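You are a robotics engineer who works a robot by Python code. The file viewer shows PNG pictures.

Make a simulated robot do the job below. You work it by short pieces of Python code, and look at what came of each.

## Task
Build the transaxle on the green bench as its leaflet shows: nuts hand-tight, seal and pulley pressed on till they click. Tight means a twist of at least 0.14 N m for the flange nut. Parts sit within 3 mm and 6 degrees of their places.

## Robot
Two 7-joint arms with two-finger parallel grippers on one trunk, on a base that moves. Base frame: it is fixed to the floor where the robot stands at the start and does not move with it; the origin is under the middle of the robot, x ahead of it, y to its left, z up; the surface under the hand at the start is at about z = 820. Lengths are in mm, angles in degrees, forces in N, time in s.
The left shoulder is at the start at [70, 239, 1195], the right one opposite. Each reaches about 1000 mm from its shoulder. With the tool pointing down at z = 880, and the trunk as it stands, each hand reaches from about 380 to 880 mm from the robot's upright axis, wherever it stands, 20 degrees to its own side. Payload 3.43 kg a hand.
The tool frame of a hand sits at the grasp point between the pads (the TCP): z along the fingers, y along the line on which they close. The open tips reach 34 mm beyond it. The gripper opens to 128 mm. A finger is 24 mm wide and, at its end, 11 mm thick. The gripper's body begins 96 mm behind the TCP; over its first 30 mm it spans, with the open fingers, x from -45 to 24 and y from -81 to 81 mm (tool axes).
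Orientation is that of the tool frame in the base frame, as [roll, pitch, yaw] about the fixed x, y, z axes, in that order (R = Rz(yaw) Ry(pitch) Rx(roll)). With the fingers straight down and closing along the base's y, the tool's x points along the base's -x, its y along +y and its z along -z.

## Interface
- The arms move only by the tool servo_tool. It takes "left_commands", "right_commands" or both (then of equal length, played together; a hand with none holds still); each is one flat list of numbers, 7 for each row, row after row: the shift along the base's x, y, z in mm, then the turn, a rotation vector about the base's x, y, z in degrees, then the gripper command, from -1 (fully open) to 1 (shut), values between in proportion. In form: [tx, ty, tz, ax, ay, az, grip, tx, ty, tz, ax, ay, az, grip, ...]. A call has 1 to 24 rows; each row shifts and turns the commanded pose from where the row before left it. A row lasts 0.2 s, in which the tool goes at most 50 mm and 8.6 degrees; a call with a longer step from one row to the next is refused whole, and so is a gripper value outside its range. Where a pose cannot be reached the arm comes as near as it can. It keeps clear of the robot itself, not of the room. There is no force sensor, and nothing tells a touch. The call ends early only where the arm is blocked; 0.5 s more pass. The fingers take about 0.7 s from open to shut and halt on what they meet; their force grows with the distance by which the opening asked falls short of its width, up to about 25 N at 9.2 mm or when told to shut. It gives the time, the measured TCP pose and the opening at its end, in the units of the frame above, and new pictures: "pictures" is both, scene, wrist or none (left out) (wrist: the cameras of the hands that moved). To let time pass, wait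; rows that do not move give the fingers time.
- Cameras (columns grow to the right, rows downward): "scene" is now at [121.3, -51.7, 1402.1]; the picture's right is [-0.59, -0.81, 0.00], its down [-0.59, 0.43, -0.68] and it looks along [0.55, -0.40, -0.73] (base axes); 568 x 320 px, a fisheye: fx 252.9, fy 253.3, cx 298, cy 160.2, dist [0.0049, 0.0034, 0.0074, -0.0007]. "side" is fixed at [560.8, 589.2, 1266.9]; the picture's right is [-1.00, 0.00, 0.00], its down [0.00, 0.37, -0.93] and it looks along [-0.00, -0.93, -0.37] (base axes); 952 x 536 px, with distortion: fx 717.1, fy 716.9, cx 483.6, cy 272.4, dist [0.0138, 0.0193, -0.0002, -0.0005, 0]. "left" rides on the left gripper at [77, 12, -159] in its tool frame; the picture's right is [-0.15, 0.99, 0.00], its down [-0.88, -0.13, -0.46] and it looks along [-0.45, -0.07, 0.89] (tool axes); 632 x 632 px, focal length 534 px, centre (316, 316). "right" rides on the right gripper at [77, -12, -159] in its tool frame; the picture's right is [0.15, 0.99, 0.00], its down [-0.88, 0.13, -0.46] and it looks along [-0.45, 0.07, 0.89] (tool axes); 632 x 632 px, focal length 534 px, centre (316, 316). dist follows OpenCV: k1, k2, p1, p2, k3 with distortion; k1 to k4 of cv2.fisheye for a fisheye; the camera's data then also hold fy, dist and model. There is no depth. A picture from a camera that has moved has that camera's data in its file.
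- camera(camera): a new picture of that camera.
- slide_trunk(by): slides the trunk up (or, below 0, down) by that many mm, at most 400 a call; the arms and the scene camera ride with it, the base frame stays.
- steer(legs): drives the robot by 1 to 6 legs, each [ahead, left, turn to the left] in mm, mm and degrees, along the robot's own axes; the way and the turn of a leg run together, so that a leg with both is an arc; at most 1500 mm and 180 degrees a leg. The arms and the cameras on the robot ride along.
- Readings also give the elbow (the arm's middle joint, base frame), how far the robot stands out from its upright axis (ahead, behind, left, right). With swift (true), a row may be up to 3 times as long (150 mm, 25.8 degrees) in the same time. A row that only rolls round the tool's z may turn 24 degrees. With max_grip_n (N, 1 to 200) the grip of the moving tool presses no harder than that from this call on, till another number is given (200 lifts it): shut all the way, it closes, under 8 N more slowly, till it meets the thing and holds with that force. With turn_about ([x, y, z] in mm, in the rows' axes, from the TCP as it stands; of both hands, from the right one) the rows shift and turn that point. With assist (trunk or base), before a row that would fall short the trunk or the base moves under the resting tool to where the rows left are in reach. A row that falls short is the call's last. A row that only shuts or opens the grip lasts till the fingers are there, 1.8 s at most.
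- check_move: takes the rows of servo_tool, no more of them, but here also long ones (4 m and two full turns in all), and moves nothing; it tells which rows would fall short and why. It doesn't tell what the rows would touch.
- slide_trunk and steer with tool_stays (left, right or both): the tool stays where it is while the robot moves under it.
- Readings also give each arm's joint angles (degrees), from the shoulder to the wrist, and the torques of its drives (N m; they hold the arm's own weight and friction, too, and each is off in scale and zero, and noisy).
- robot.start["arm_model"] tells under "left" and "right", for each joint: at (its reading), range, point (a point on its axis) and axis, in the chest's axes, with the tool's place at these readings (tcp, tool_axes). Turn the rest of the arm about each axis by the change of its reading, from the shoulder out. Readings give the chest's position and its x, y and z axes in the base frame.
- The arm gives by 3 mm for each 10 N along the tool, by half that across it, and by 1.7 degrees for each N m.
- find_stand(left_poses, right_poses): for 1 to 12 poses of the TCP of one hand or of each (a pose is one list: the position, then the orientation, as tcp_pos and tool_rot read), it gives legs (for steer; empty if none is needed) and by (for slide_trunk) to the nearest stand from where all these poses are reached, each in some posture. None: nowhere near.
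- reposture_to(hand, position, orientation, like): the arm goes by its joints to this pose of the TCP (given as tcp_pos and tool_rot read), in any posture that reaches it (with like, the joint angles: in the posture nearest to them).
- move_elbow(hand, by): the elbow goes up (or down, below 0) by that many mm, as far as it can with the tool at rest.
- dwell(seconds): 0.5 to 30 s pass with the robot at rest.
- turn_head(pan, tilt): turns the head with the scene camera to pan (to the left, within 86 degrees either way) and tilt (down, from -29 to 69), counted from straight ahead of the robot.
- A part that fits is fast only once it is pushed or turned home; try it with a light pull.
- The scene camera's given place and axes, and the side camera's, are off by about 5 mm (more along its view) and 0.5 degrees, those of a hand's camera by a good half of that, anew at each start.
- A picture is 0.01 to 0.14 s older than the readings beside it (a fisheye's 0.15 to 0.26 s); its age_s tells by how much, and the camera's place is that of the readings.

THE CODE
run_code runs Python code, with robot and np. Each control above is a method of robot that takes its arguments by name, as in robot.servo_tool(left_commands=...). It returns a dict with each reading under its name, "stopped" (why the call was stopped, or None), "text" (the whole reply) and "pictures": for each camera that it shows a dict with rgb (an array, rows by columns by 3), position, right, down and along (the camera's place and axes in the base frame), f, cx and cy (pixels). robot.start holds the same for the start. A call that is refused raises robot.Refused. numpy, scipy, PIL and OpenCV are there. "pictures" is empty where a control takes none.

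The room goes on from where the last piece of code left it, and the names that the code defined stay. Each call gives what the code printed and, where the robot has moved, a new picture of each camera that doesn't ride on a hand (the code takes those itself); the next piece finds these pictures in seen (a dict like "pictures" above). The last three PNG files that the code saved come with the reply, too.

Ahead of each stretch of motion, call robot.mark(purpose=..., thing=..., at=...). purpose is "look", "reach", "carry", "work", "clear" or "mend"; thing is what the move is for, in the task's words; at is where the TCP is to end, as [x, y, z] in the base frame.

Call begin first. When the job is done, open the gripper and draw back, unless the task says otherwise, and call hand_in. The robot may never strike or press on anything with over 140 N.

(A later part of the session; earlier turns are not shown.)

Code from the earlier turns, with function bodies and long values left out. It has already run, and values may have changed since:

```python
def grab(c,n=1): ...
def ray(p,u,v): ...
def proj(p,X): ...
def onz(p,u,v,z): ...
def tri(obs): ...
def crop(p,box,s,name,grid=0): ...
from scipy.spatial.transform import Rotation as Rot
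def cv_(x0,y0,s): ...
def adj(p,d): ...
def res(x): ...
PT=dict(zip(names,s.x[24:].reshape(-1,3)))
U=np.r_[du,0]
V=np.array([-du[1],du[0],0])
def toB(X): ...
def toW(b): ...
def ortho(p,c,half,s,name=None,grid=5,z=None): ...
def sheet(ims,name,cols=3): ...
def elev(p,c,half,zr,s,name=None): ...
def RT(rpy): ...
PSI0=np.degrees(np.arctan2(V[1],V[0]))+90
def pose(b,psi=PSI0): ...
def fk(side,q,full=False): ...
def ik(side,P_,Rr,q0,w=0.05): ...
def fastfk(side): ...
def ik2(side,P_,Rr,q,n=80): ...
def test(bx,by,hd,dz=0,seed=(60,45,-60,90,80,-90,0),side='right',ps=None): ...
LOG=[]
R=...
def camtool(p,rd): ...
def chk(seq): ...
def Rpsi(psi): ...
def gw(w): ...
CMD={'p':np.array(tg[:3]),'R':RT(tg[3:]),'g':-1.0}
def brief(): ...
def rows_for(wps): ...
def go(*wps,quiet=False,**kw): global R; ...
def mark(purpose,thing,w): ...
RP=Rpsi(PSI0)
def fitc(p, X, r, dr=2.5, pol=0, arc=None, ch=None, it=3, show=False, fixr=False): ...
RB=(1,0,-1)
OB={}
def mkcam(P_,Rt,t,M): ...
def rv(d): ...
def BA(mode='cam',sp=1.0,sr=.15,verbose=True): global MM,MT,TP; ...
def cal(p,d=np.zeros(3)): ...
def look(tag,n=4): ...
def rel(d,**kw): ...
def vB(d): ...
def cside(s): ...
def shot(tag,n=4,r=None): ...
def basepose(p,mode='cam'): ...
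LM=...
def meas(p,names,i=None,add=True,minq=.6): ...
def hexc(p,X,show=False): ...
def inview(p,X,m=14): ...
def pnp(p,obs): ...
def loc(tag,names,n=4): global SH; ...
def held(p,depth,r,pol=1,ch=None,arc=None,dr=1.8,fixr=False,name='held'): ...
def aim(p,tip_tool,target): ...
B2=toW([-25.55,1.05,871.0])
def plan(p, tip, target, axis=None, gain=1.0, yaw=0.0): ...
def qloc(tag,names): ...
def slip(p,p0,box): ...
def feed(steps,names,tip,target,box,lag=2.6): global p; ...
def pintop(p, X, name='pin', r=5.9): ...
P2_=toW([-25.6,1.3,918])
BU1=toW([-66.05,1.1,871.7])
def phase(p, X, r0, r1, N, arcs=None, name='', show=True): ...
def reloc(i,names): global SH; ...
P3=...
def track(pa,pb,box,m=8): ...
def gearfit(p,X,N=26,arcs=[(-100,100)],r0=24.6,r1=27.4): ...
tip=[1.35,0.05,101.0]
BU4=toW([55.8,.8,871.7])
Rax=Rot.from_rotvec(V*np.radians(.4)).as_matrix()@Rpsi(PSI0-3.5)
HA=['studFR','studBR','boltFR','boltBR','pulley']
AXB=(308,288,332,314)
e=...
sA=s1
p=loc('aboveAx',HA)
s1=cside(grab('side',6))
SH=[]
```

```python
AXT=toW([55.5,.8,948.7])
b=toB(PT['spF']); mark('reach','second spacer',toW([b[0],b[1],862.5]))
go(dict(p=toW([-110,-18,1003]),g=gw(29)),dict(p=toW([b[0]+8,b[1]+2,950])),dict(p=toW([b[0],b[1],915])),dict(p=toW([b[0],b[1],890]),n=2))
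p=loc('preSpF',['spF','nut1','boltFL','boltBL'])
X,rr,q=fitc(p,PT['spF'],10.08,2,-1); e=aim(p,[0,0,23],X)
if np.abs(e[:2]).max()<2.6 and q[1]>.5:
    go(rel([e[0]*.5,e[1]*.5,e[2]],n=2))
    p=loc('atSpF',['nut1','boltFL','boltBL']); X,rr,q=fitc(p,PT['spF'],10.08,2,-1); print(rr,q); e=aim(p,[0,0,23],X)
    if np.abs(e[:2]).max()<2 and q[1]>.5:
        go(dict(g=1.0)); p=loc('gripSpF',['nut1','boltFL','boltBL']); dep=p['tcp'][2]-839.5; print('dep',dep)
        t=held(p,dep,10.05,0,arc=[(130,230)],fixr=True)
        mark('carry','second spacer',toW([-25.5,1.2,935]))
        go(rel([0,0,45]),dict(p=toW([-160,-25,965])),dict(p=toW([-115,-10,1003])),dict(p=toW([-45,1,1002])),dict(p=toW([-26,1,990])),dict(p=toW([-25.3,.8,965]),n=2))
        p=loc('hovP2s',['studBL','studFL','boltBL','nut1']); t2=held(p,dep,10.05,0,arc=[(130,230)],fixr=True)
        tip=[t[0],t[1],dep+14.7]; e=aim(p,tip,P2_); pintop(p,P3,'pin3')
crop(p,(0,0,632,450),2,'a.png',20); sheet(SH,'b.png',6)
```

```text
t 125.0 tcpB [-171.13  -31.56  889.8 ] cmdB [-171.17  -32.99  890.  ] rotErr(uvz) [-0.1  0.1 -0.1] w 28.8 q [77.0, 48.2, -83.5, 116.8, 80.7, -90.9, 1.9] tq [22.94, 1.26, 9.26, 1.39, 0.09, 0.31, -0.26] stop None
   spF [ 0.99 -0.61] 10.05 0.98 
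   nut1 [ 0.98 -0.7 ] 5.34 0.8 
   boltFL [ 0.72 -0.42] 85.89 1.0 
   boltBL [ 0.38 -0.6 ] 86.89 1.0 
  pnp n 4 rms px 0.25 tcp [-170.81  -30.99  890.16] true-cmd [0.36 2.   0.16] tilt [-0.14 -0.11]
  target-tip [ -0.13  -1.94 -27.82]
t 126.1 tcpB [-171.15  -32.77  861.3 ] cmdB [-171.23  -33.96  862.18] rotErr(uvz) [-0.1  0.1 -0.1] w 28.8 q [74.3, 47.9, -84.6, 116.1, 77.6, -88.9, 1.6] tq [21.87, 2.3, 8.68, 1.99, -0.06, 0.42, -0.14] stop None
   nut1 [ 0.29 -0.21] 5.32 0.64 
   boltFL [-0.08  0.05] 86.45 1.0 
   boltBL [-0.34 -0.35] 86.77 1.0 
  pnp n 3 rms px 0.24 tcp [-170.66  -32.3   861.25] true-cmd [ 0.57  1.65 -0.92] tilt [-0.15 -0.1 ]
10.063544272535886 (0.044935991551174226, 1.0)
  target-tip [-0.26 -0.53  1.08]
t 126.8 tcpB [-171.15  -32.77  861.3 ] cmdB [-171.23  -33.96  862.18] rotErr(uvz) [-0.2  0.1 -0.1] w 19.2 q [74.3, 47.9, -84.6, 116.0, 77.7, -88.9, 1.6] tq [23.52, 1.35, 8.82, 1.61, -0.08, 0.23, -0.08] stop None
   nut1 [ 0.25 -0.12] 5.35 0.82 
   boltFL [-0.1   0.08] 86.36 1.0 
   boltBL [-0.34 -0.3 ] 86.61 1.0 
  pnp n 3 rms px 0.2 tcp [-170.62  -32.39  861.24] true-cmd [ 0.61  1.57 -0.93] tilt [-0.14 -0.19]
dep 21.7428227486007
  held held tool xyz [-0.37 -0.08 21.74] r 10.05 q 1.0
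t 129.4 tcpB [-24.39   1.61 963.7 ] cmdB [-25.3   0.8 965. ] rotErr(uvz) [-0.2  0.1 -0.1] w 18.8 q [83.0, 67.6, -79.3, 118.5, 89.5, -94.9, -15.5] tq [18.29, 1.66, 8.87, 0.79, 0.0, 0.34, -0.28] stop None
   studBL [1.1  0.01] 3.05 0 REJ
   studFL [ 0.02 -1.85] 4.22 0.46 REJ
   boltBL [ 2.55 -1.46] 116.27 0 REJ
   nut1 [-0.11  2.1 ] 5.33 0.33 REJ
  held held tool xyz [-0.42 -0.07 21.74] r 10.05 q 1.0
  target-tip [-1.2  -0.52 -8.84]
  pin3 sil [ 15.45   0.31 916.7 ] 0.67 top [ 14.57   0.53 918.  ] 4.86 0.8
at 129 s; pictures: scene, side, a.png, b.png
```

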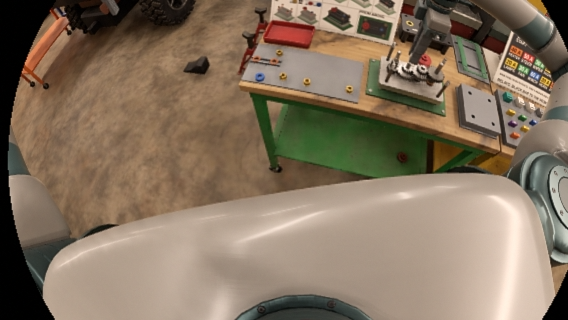

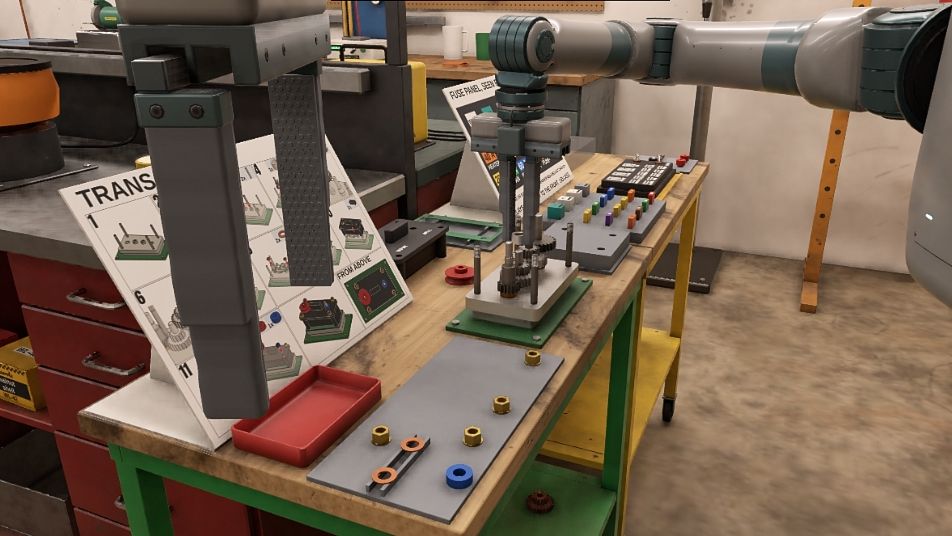

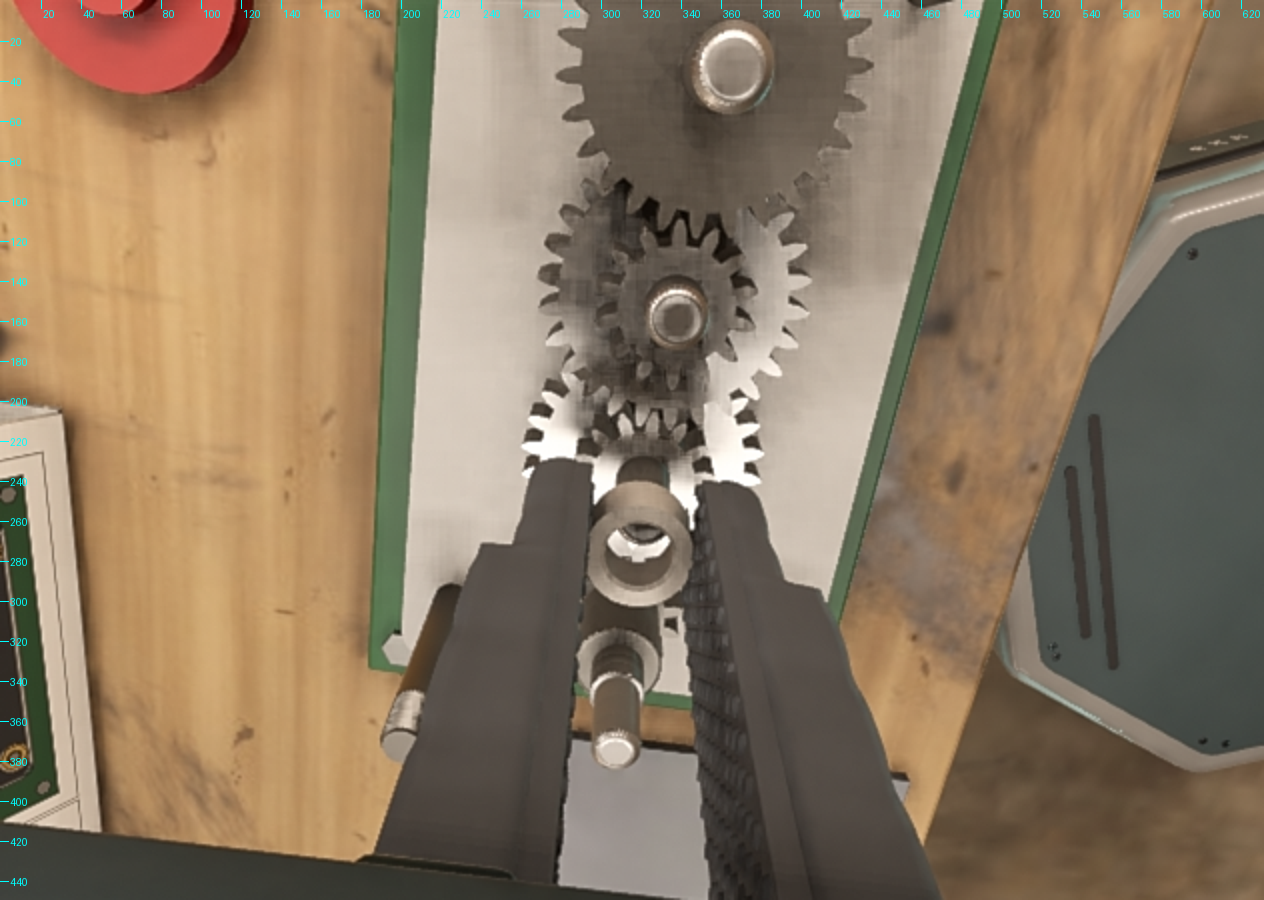

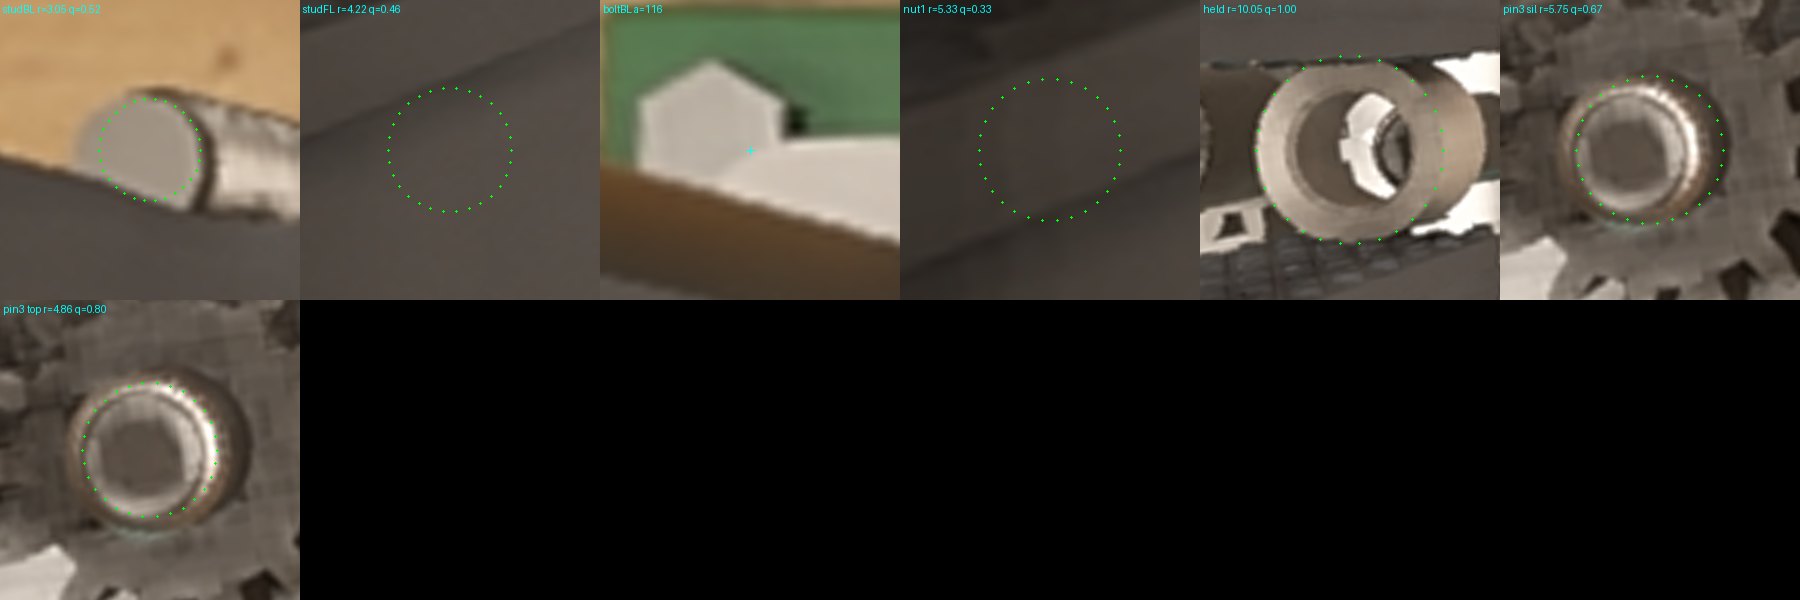

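```python
mark('work','second spacer',toW([-25.3,1.2,934]))
PT['axT']=AXT.copy(); LM['axT']=(4.55,-1,None); PT['pin3']=P3+U*.15; LM['pin3']=(5.0,-1,None)
go(rel([-1.1,-.5,-6.5]),quiet=True); p=loc('hovP2sb',['axT','pin3']); e=aim(p,tip,P2_); sheet(SH,'b.png',2)
if np.abs(e[:2]).max()<1.3:
    p0=p; go(rel([e[0]*.5,e[1]*.5,e[2]+1]),rel([e[0]*.5,e[1]*.5,e[2]-5]),quiet=True)
    p=qloc('inP2s',['axT','pin3']); e=aim(p,tip,P2_); t2=held(p,dep,10.05,0,arc=[(130,230)],fixr=True); print(vB(p['tcp']-p['cmd']),R['right_joint torques'])
    if e[2]>3.3 and abs(t2[0]-t[0])<.5:
        go(rel([0,0,-(20.4-e[2])-1.5],step=8),quiet=True); p=qloc('seatP2s',['axT','pin3']); e=aim(p,tip,P2_); print(vB(p['tcp']-p['cmd']),R['right_joint torques'])
crop(p,(150,100,500,400),3,'a.png',20)
```

```text
axT [ 0.05 -0.49] 4.58 0.8 
   pin3 [-1.06 -0.22] 4.85 0.73 
  pnp n 2 rms px 0.34 tcp [-25.02   1.94 953.9 ] true-cmd [ 1.38  1.64 -4.6 ] tilt [-0.16 -0.23]
  target-tip [-0.1  -0.57  0.54]
  target-tip [-0.31  0.12  5.28]
  held held tool xyz [-0.4  -0.12 21.74] r 10.05 q 0.97
[ 1.62  1.21 -4.88] [18.72, 1.38, 8.05, 0.63, -0.13, 0.24, -0.22]
  target-tip [ 0.18  0.04 20.52]
[ 1.08  1.31 -3.49] [18.76, 2.38, 8.4, 0.25, -0.2, 0.26, -0.15]
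at 132 s; pictures: scene, side, b.png, a.png
```

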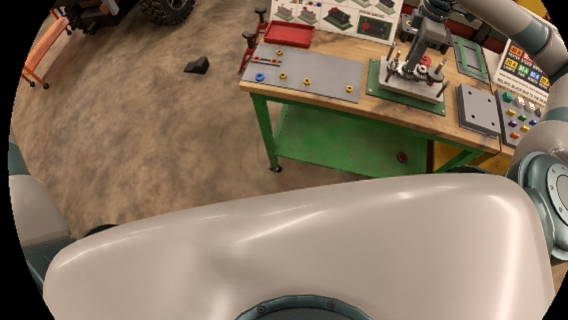

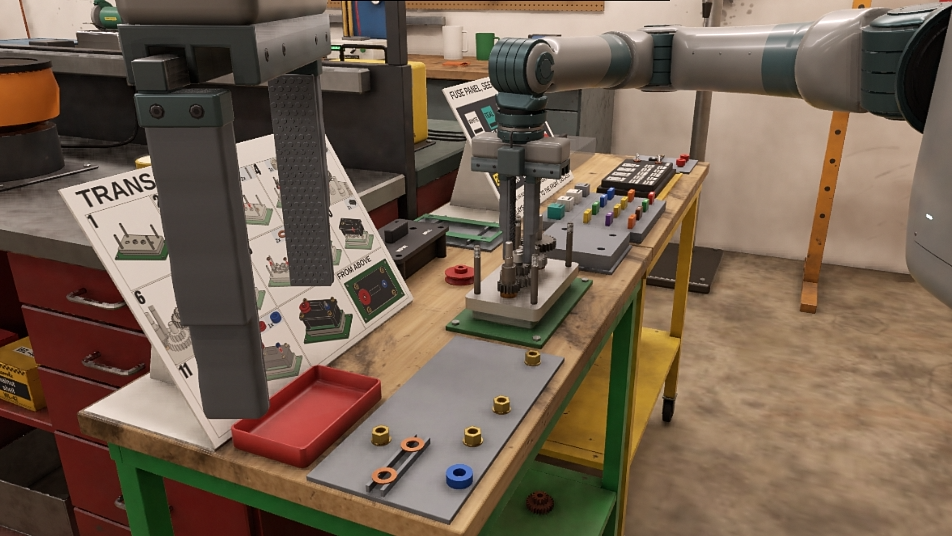

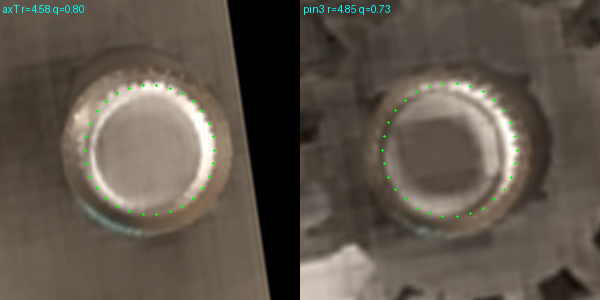

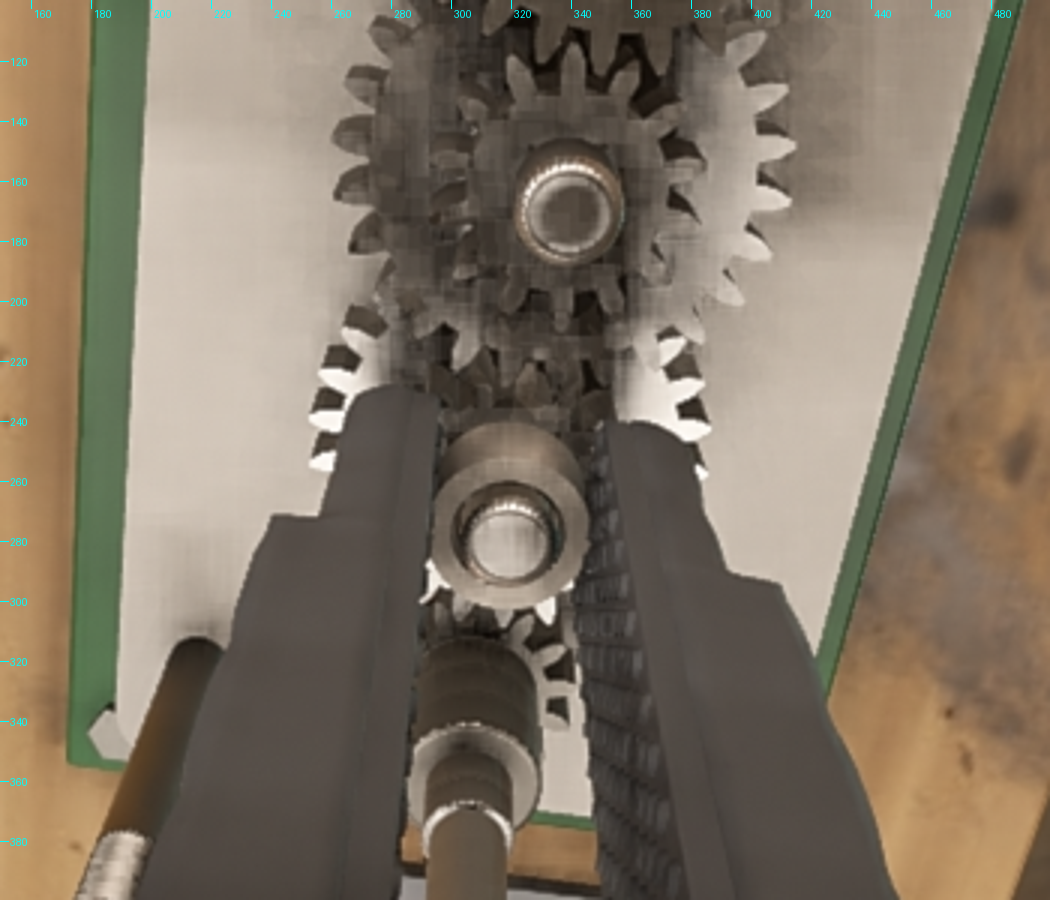

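```python
for k in [k for k in OB if k[1] in('axT','pin3')]: del OB[k]
z=basepose(LOG[-1])[0][2]; print(z,CMD['p'][2],'seat at',897.6+14.7+dep)
go(rel([0,0,(897.6+14.7+dep)-z-2]))
p=look('seatP2s2'); print(toB(p['tcp'])); crop(p,(200,150,440,390),3,'a.png',20)
s1=cside(grab('side',4)); elev(s1,P2_,45,(860,950),7,'c.png')
```

```text
937.6319364712588 937.4187370909503 seat at 934.0428227486008
t 132.5 tcpB [-25.76   1.01 932.8 ] cmdB [-26.45   0.01 931.83] rotErr(uvz) [-0.1  0.  -0.2] w 18.8 q [79.7, 67.4, -80.5, 118.5, 86.4, -91.8, -15.4] tq [17.73, 1.43, 8.02, 1.1, -0.17, 0.48, -0.17] stop None
[-25.61   1.4  932.35]
at 133 s; pictures: scene, side, a.png, c.png
```

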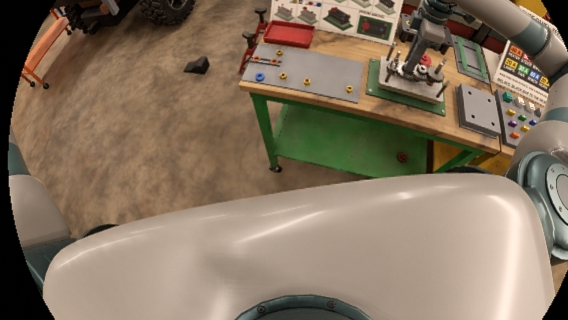

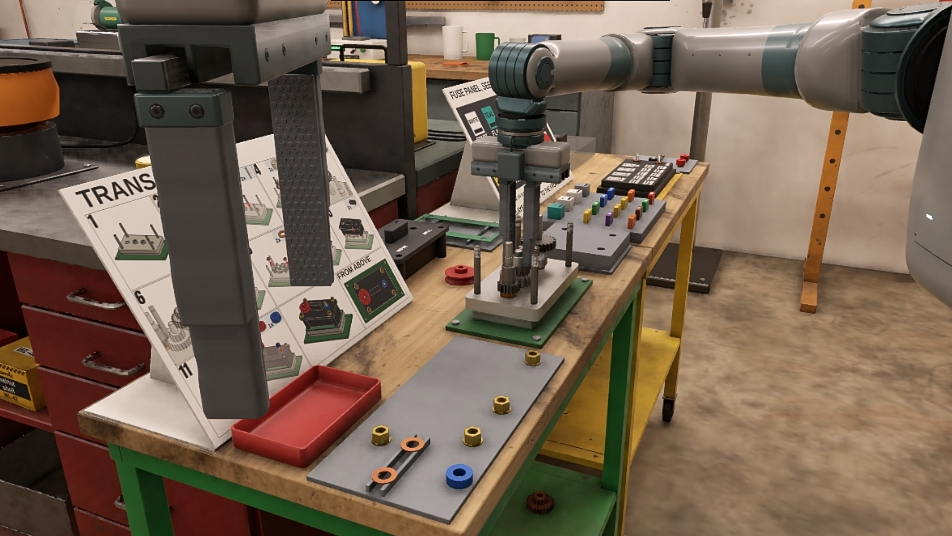

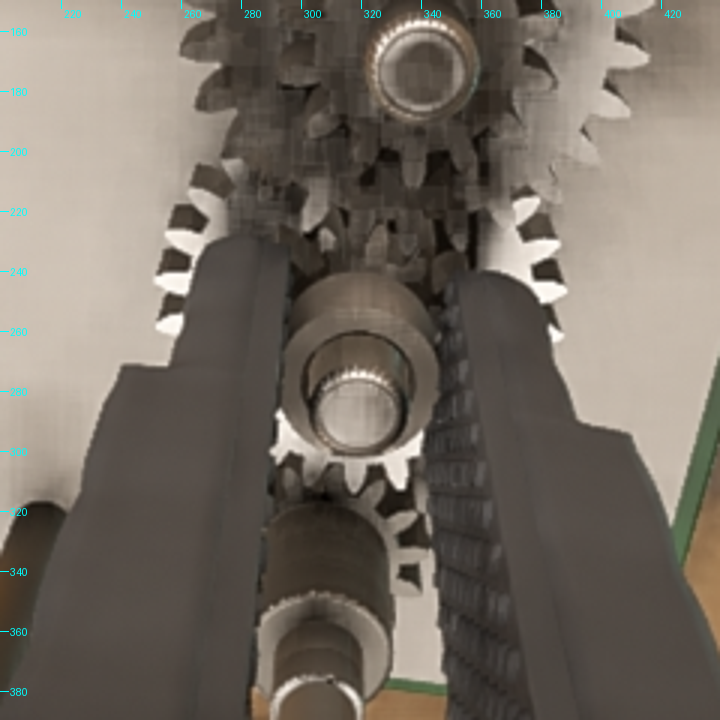

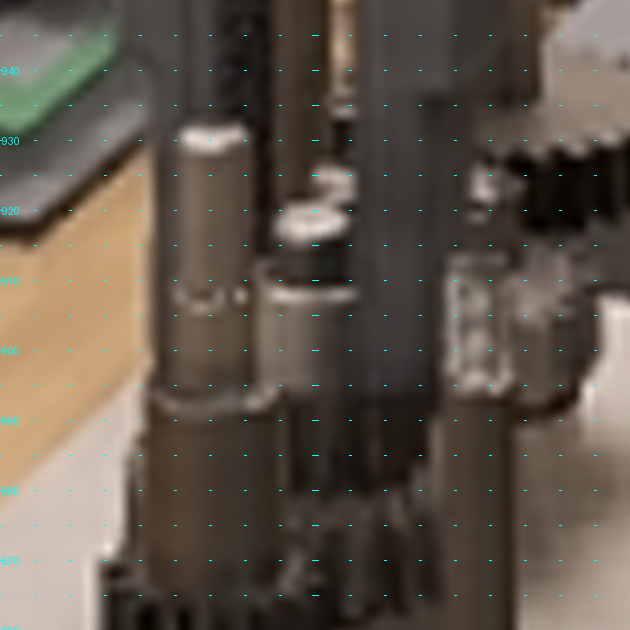

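```python
mark('clear','second spacer',toW([-30,1,1000]))
go(rel([0,0,1.5],g=gw(34)),rel([0,0,1]),dict(p=toW([-26,.5,975])),dict(p=toW([-30,0,1000])),dict(p=toW([-105,-8,1003]),g=gw(36)),quiet=True)
p=loc('aboveIn',['studBL','studFL','boltBL','boltFL']); SH=[]
Xin,rr,q=fitc(p,np.r_[BU1[:2],944],3.7,1,-1,show='in'); print(toB(Xin),rr,q); pintop(p,P2_,'pin2')
crop(p,(150,0,500,300),3,'c.png',20); sheet(SH,'b.png',3)
b=toB(PT['wash1']); mark('reach','first copper washer',toW([b[0],b[1],866.5]))
go(dict(p=toW([-340,-25,950])),dict(p=toW([b[0]+4,b[1],915])),dict(p=toW([b[0],b[1],888]),n=2))
p=loc('preW1',['wash1','wash2','nut4','nut3','seal'])
X,rr,q=fitc(p,PT['wash1'],12.05,2,-1,ch=RB); print(rr,q); e=aim(p,[0,0,30],X)
crop(p,(0,0,632,450),2,'a.png',20)
```

```text
studBL [-0.37  0.03] 3.99 1.0 
   studFL [-0.3  -0.49] 3.99 1.0 
   boltBL [-0.95  0.11] 86.67 1.0 
   boltFL [-0.57 -0.09] 85.22 1.0 
  pnp n 4 rms px 0.33 tcp [-106.22   -6.11 1001.33] true-cmd [-1.22  1.89 -1.67] tilt [-0.1  -0.06]
[-65.44   1.41 944.  ] 3.8036971802006043 (0.16424888449445918, 0.6222222222222222)
  pin2 sil [-26.46   0.69 916.7 ] 0.74 top [-25.71   1.59 918.  ] 5.1 0.72
t 138.0 tcpB [-397.87  -26.02  889.1 ] cmdB [-398.88  -26.51  888.  ] rotErr(uvz) [ 0.   0.1 -0.2] w 36.2 q [79.8, 17.8, -84.8, 88.9, 80.0, -91.6, 4.4] tq [29.84, -0.43, 9.15, 2.66, -0.07, 0.17, -0.2] stop None
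   wash1 [ 0.11 -0.38] 11.99 1.0 
   wash2 [ 0.02 -0.31] 12.04 1.0 
   nut4 [ 0.04 -0.27] 5.35 0.93 
   nut3 [ 0.01 -0.85] 5.34 0.84 
   seal [-0.01 -0.57] 12.99 0.57 REJ
  pnp n 4 rms px 0.24 tcp [-398.32  -25.07  888.01] true-cmd [0.55 1.44 0.01] tilt [-0.19 -0.  ]
11.944491166120784 (0.09452954682006265, 1.0)
  target-tip [ -0.39  -1.39 -21.88]
at 138 s; pictures: scene, side, c.png, b.png, a.png
```

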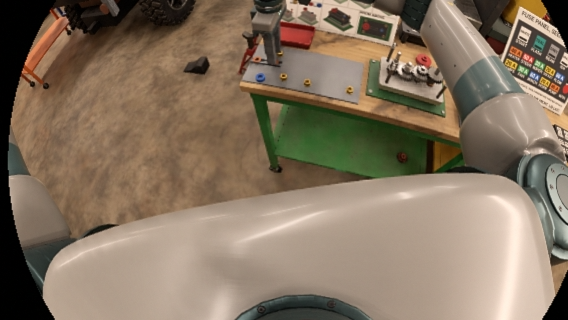

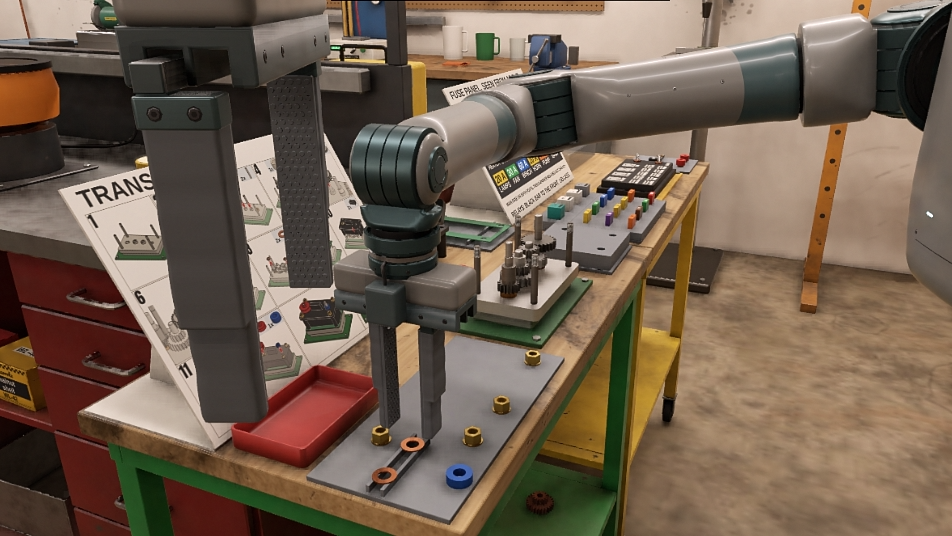

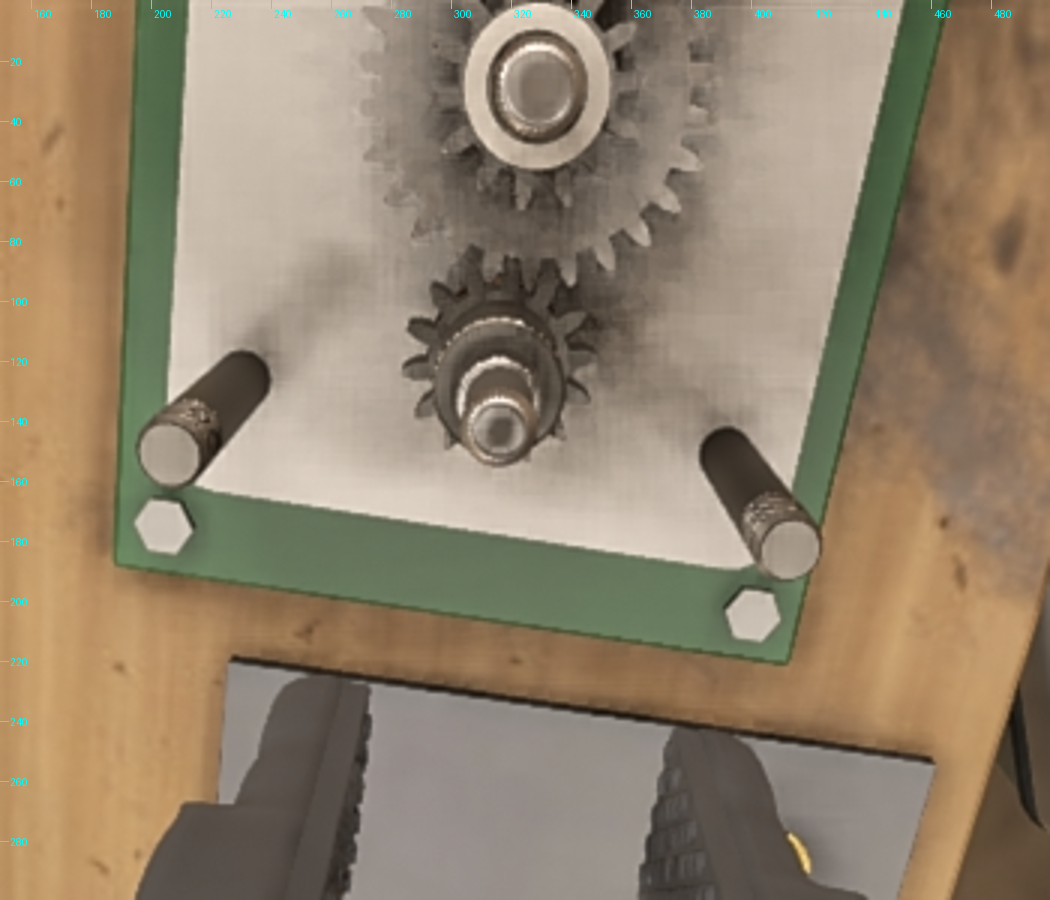

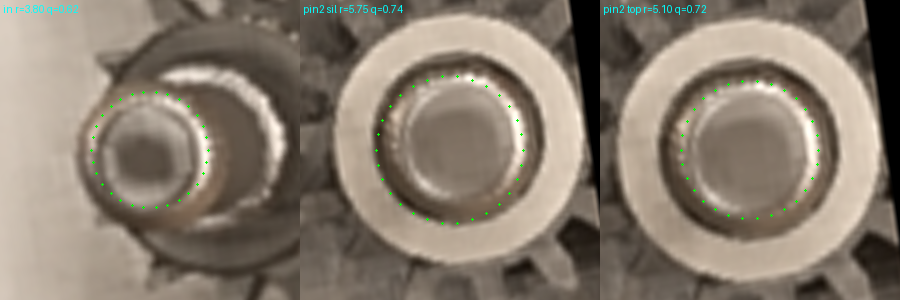

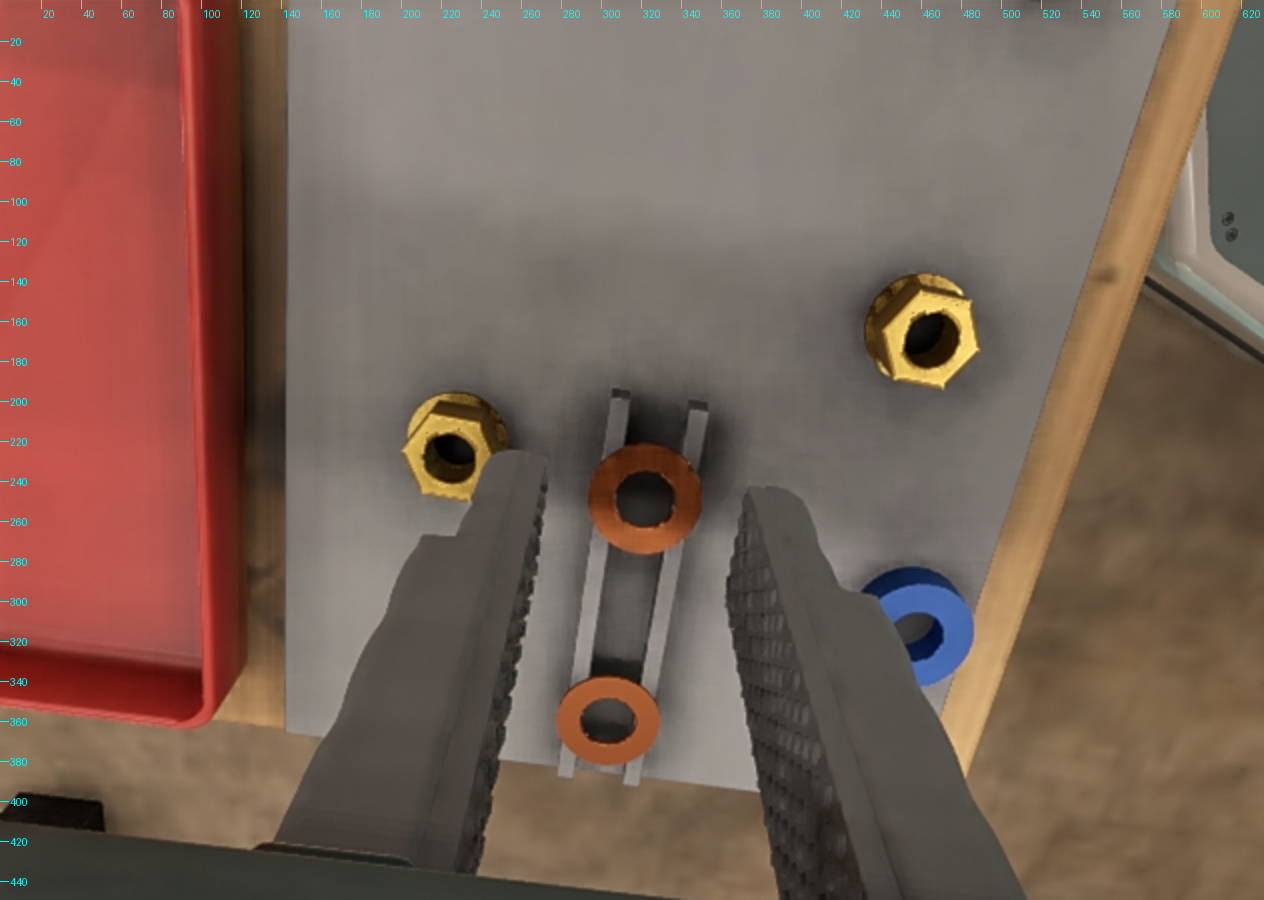

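```python
INT=toW([-65.8,1.2,944])
def pickflat(name,lms,dz,e0):
    global p,e,dep,t
    go(rel([e0[0]*.6,e0[1]*.7,e0[2]+10],g=gw(31)),rel([e0[0]*.6,e0[1]*.7,e0[2]],n=2))
    p=loc('at'+name,lms); X,rr,q=fitc(p,PT[name],12.05,2,-1,ch=RB,arc=[(-60,60),(120,240)]); print(rr,q); e=aim(p,[0,0,dz],X)
    return q[1]>.5
ok=pickflat('wash1',['wash2','nut3','seal'],30,e)
if ok and np.abs(e[:2]).max()<.9 and abs(e[2])<1.3:
    go(dict(g=1.0)); p=loc('gripW1',['wash2','nut3','seal']); dep=p['tcp'][2]-836.4; print('dep',dep); t=held(p,dep,12.03,-1,ch=RB,arc=[(-60,60),(120,240)])
crop(p,(200,150,440,390),3,'a.png',20)
s1=cside(grab('side',4)); elev(s1,PT['wash1'],35,(815,875),10,'c.png')
```

```text
t 139.1 tcpB [-398.91  -25.16  865.6 ] cmdB [-399.11  -27.48  866.12] rotErr(uvz) [ 0.   0.1 -0.1] w 31.1 q [78.1, 17.5, -85.6, 88.2, 78.4, -90.2, 4.0] tq [28.52, -0.92, 8.38, 1.95, -0.16, 0.34, -0.09] stop None
   wash2 [0.64 0.99] 12.0 1.0 
   nut3 [0.31 0.76] 5.34 0.81 
   seal [0.5  1.07] 12.97 0.62 
  pnp n 3 rms px 0.2 tcp [-398.54  -26.17  865.77] true-cmd [ 0.57  1.31 -0.35] tilt [-0.17 -0.04]
12.015316411841997 (0.051334935237827395, 1.0)
  target-tip [-0.17 -0.24  0.36]
t 139.7 tcpB [-398.6   -25.36  865.2 ] cmdB [-399.11  -27.48  866.12] rotErr(uvz) [ 0.   0.  -0.1] w 22.7 q [78.0, 17.5, -85.6, 88.2, 78.4, -90.3, 4.0] tq [28.89, -1.49, 8.77, 1.66, 0.0, 0.23, -0.13] stop None
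   wash2 [0.56 1.1 ] 12.01 0.87 
   nut3 [0.28 0.8 ] 5.33 0.79 
   seal [0.41 1.14] 12.99 0.8 
  pnp n 3 rms px 0.21 tcp [-398.27  -26.47  865.26] true-cmd [ 0.83  1.01 -0.86] tilt [-0.08 -0.05]
dep 28.856214872312876
  held held tool xyz [-0.48 -0.26 28.86] r 12.01 q 1.0
at 140 s; pictures: scene, side, a.png, c.png
```

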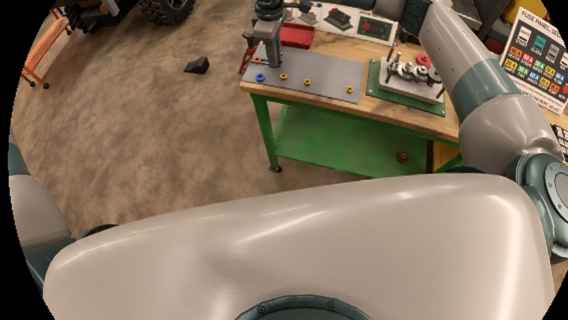

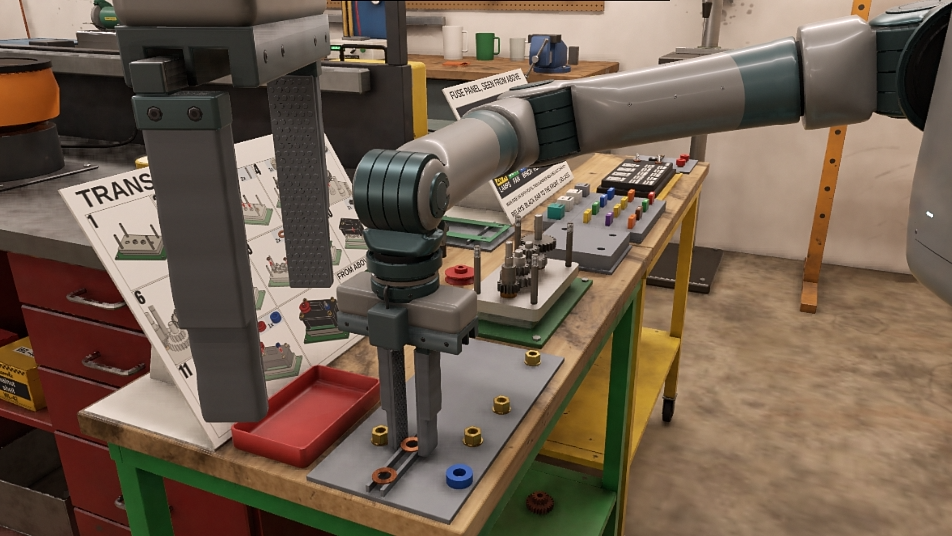

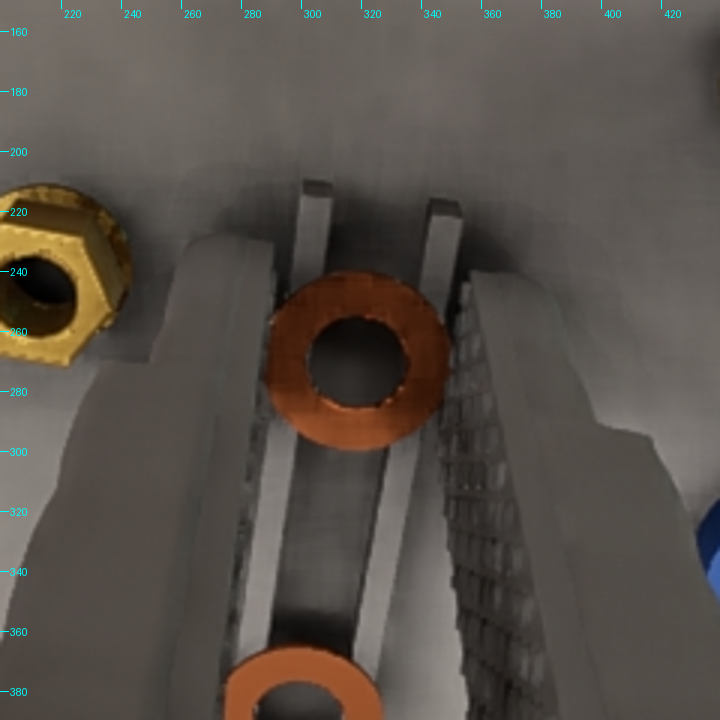

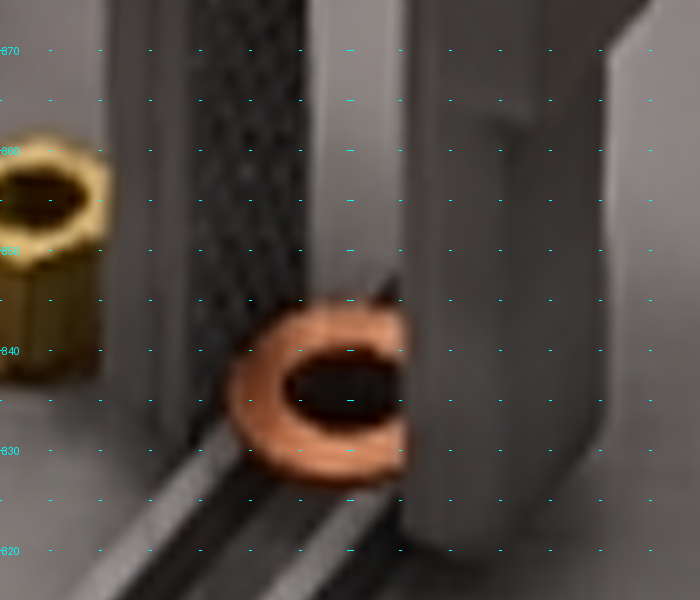

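```python
mark('carry','first copper washer',toW([-65.6,1.2,939.5]))
go(rel([0,0,10]),rel([0,0,50]),dict(p=toW([-340,-20,965])),dict(p=toW([-140,-2,1003])),dict(p=toW([-75,0.3,1002])),dict(p=toW([-65.5,0.3,992])),dict(p=toW([-65.5,0.3,981])))
p=loc('hovIn',['studBL','studFL']); t=held(p,dep,12.03,-1,ch=RB,arc=[(-60,60),(120,240)]); tip=[t[0],t[1],dep+2]; e=aim(p,tip,INT)
X,rr,q=fitc(p,np.r_[B2[:2],911.3],10.05,1.5,-1,show='sp2'); print(toB(X),rr,q)
crop(p,(150,0,500,400),2.6,'a.png',20); sheet(SH,'b.png',4)
s1=cside(grab('side',4)); elev(s1,INT,35,(890,970),9,'c.png')
```

```text
t 143.6 tcpB [-66.51   1.04 979.9 ] cmdB [-65.5   0.3 981. ] rotErr(uvz) [-0.1  0.1 -0.2] w 22.7 q [82.3, 61.9, -76.7, 117.6, 89.7, -97.4, -10.9] tq [20.0, 0.99, 9.75, 0.72, -0.08, 0.17, -0.07] stop None
   studBL [ 0.33 -0.45] 3.97 1.0 
   studFL [ 0.26 -0.2 ] 4.01 0.63 
  pnp n 2 rms px 0.25 tcp [-65.35   1.29 979.8 ] true-cmd [ 0.15  0.99 -1.2 ] tilt [-0.14 -0.11]
  held held tool xyz [-0.64 -0.24 28.86] r 12.02 q 0.95
  target-tip [ 0.26 -0.28 -4.95]
[-25.8    1.62 911.3 ] 9.966376511427724 (0.050534530882787365, 0.7666666666666667)
at 144 s; pictures: scene, side, a.png, b.png, c.png
```

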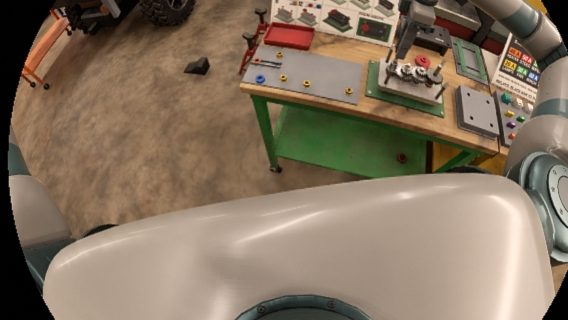

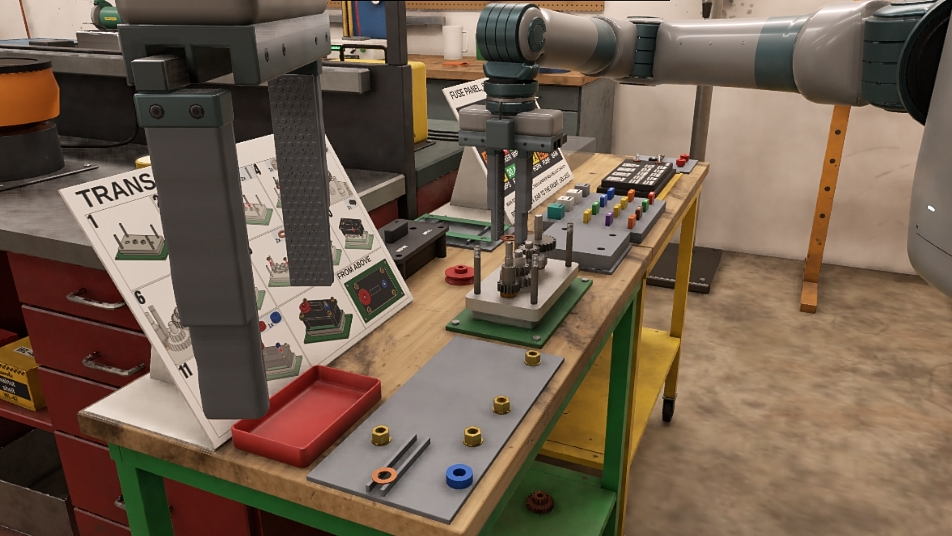

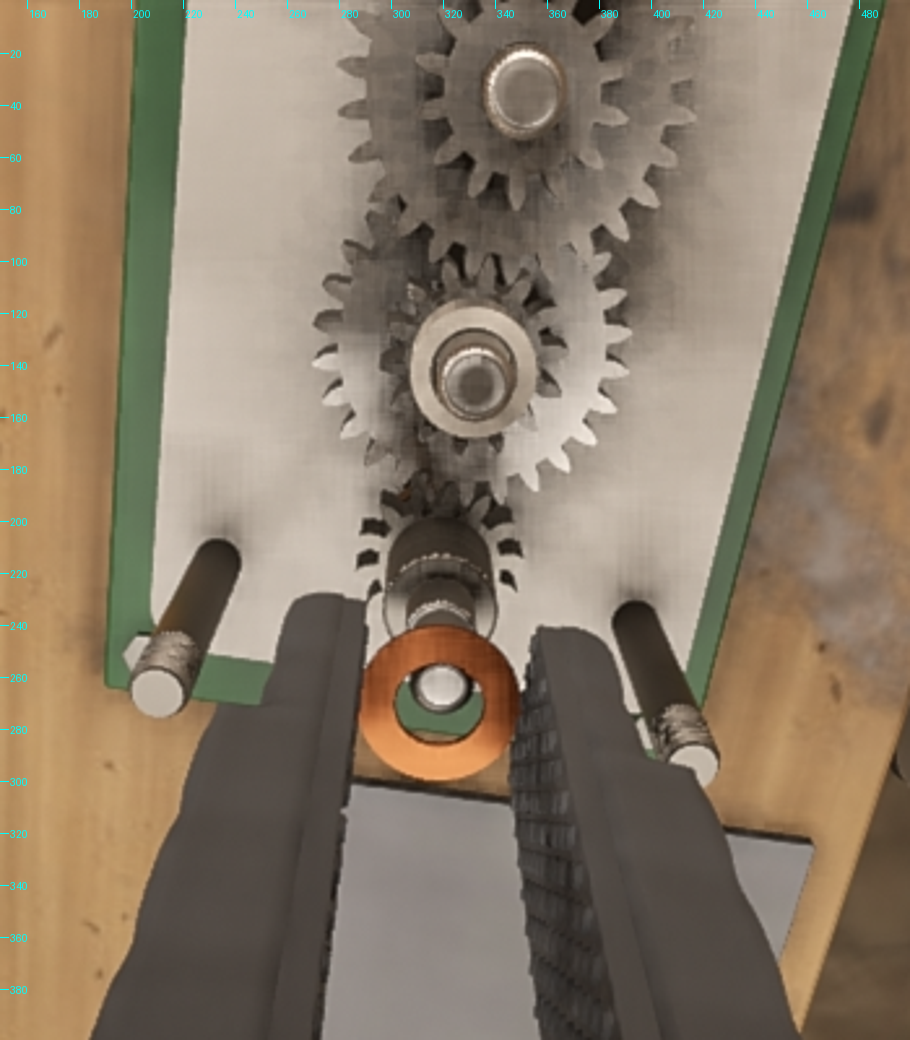

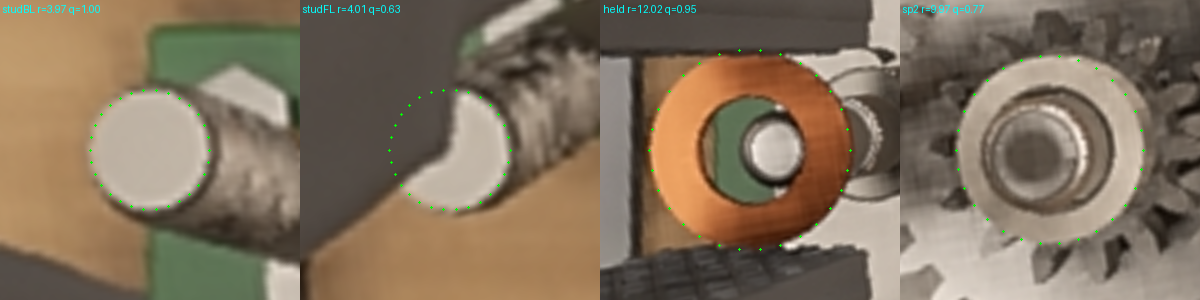

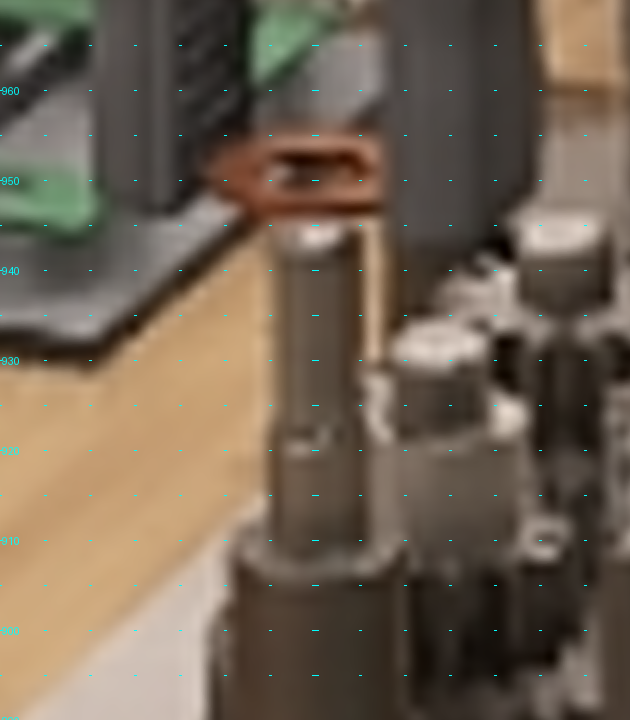

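```python
mark('work','first copper washer',toW([-65.4,1,940.5]))
WB=(292,262,304,290)
go(rel([.15,-.1,-8]),rel([.1,-.1,-23],n=2),quiet=True)
p=qloc('midIn',['studBL','studFL']); t2=held(p,dep,12.03,-1,ch=RB,arc=[(-60,60),(120,240)]); e=aim(p,tip,toW([-65.9,1.15,922.5]))
if np.abs(e[:2]).max()<1.0 and abs(t2[0]-t[0])<.4:
    go(rel([e[0]*.5,e[1]*.5,e[2]+.5]),rel([e[0]*.5,e[1]*.5,e[2]-12.5],n=2),quiet=True)
    p=qloc('seatIn',['studBL','studFL']); t2=held(p,dep,12.03,-1,ch=RB,arc=[(-60,60)],fixr=True); e=aim(p,tip,toW([-65.9,1.15,909.5])); print(R['right_joint torques'])
crop(p,(200,150,440,390),3,'a.png',20)
s1=cside(grab('side',4)); elev(s1,INT,35,(890,970),9,'c.png')
```

```text
held held tool xyz [-0.49 -0.19 28.86] r 12.11 q 0.75
  target-tip [-0.06  0.03 -3.86]
  held held tool xyz [-0.43 -0.56 28.85] r 12.03 q 0.9
  target-tip [-0.15 -0.14 -0.79]
[18.75, 2.31, 8.3, 0.67, -0.17, 0.36, -0.19]
at 146 s; pictures: scene, side, a.png, c.png
```

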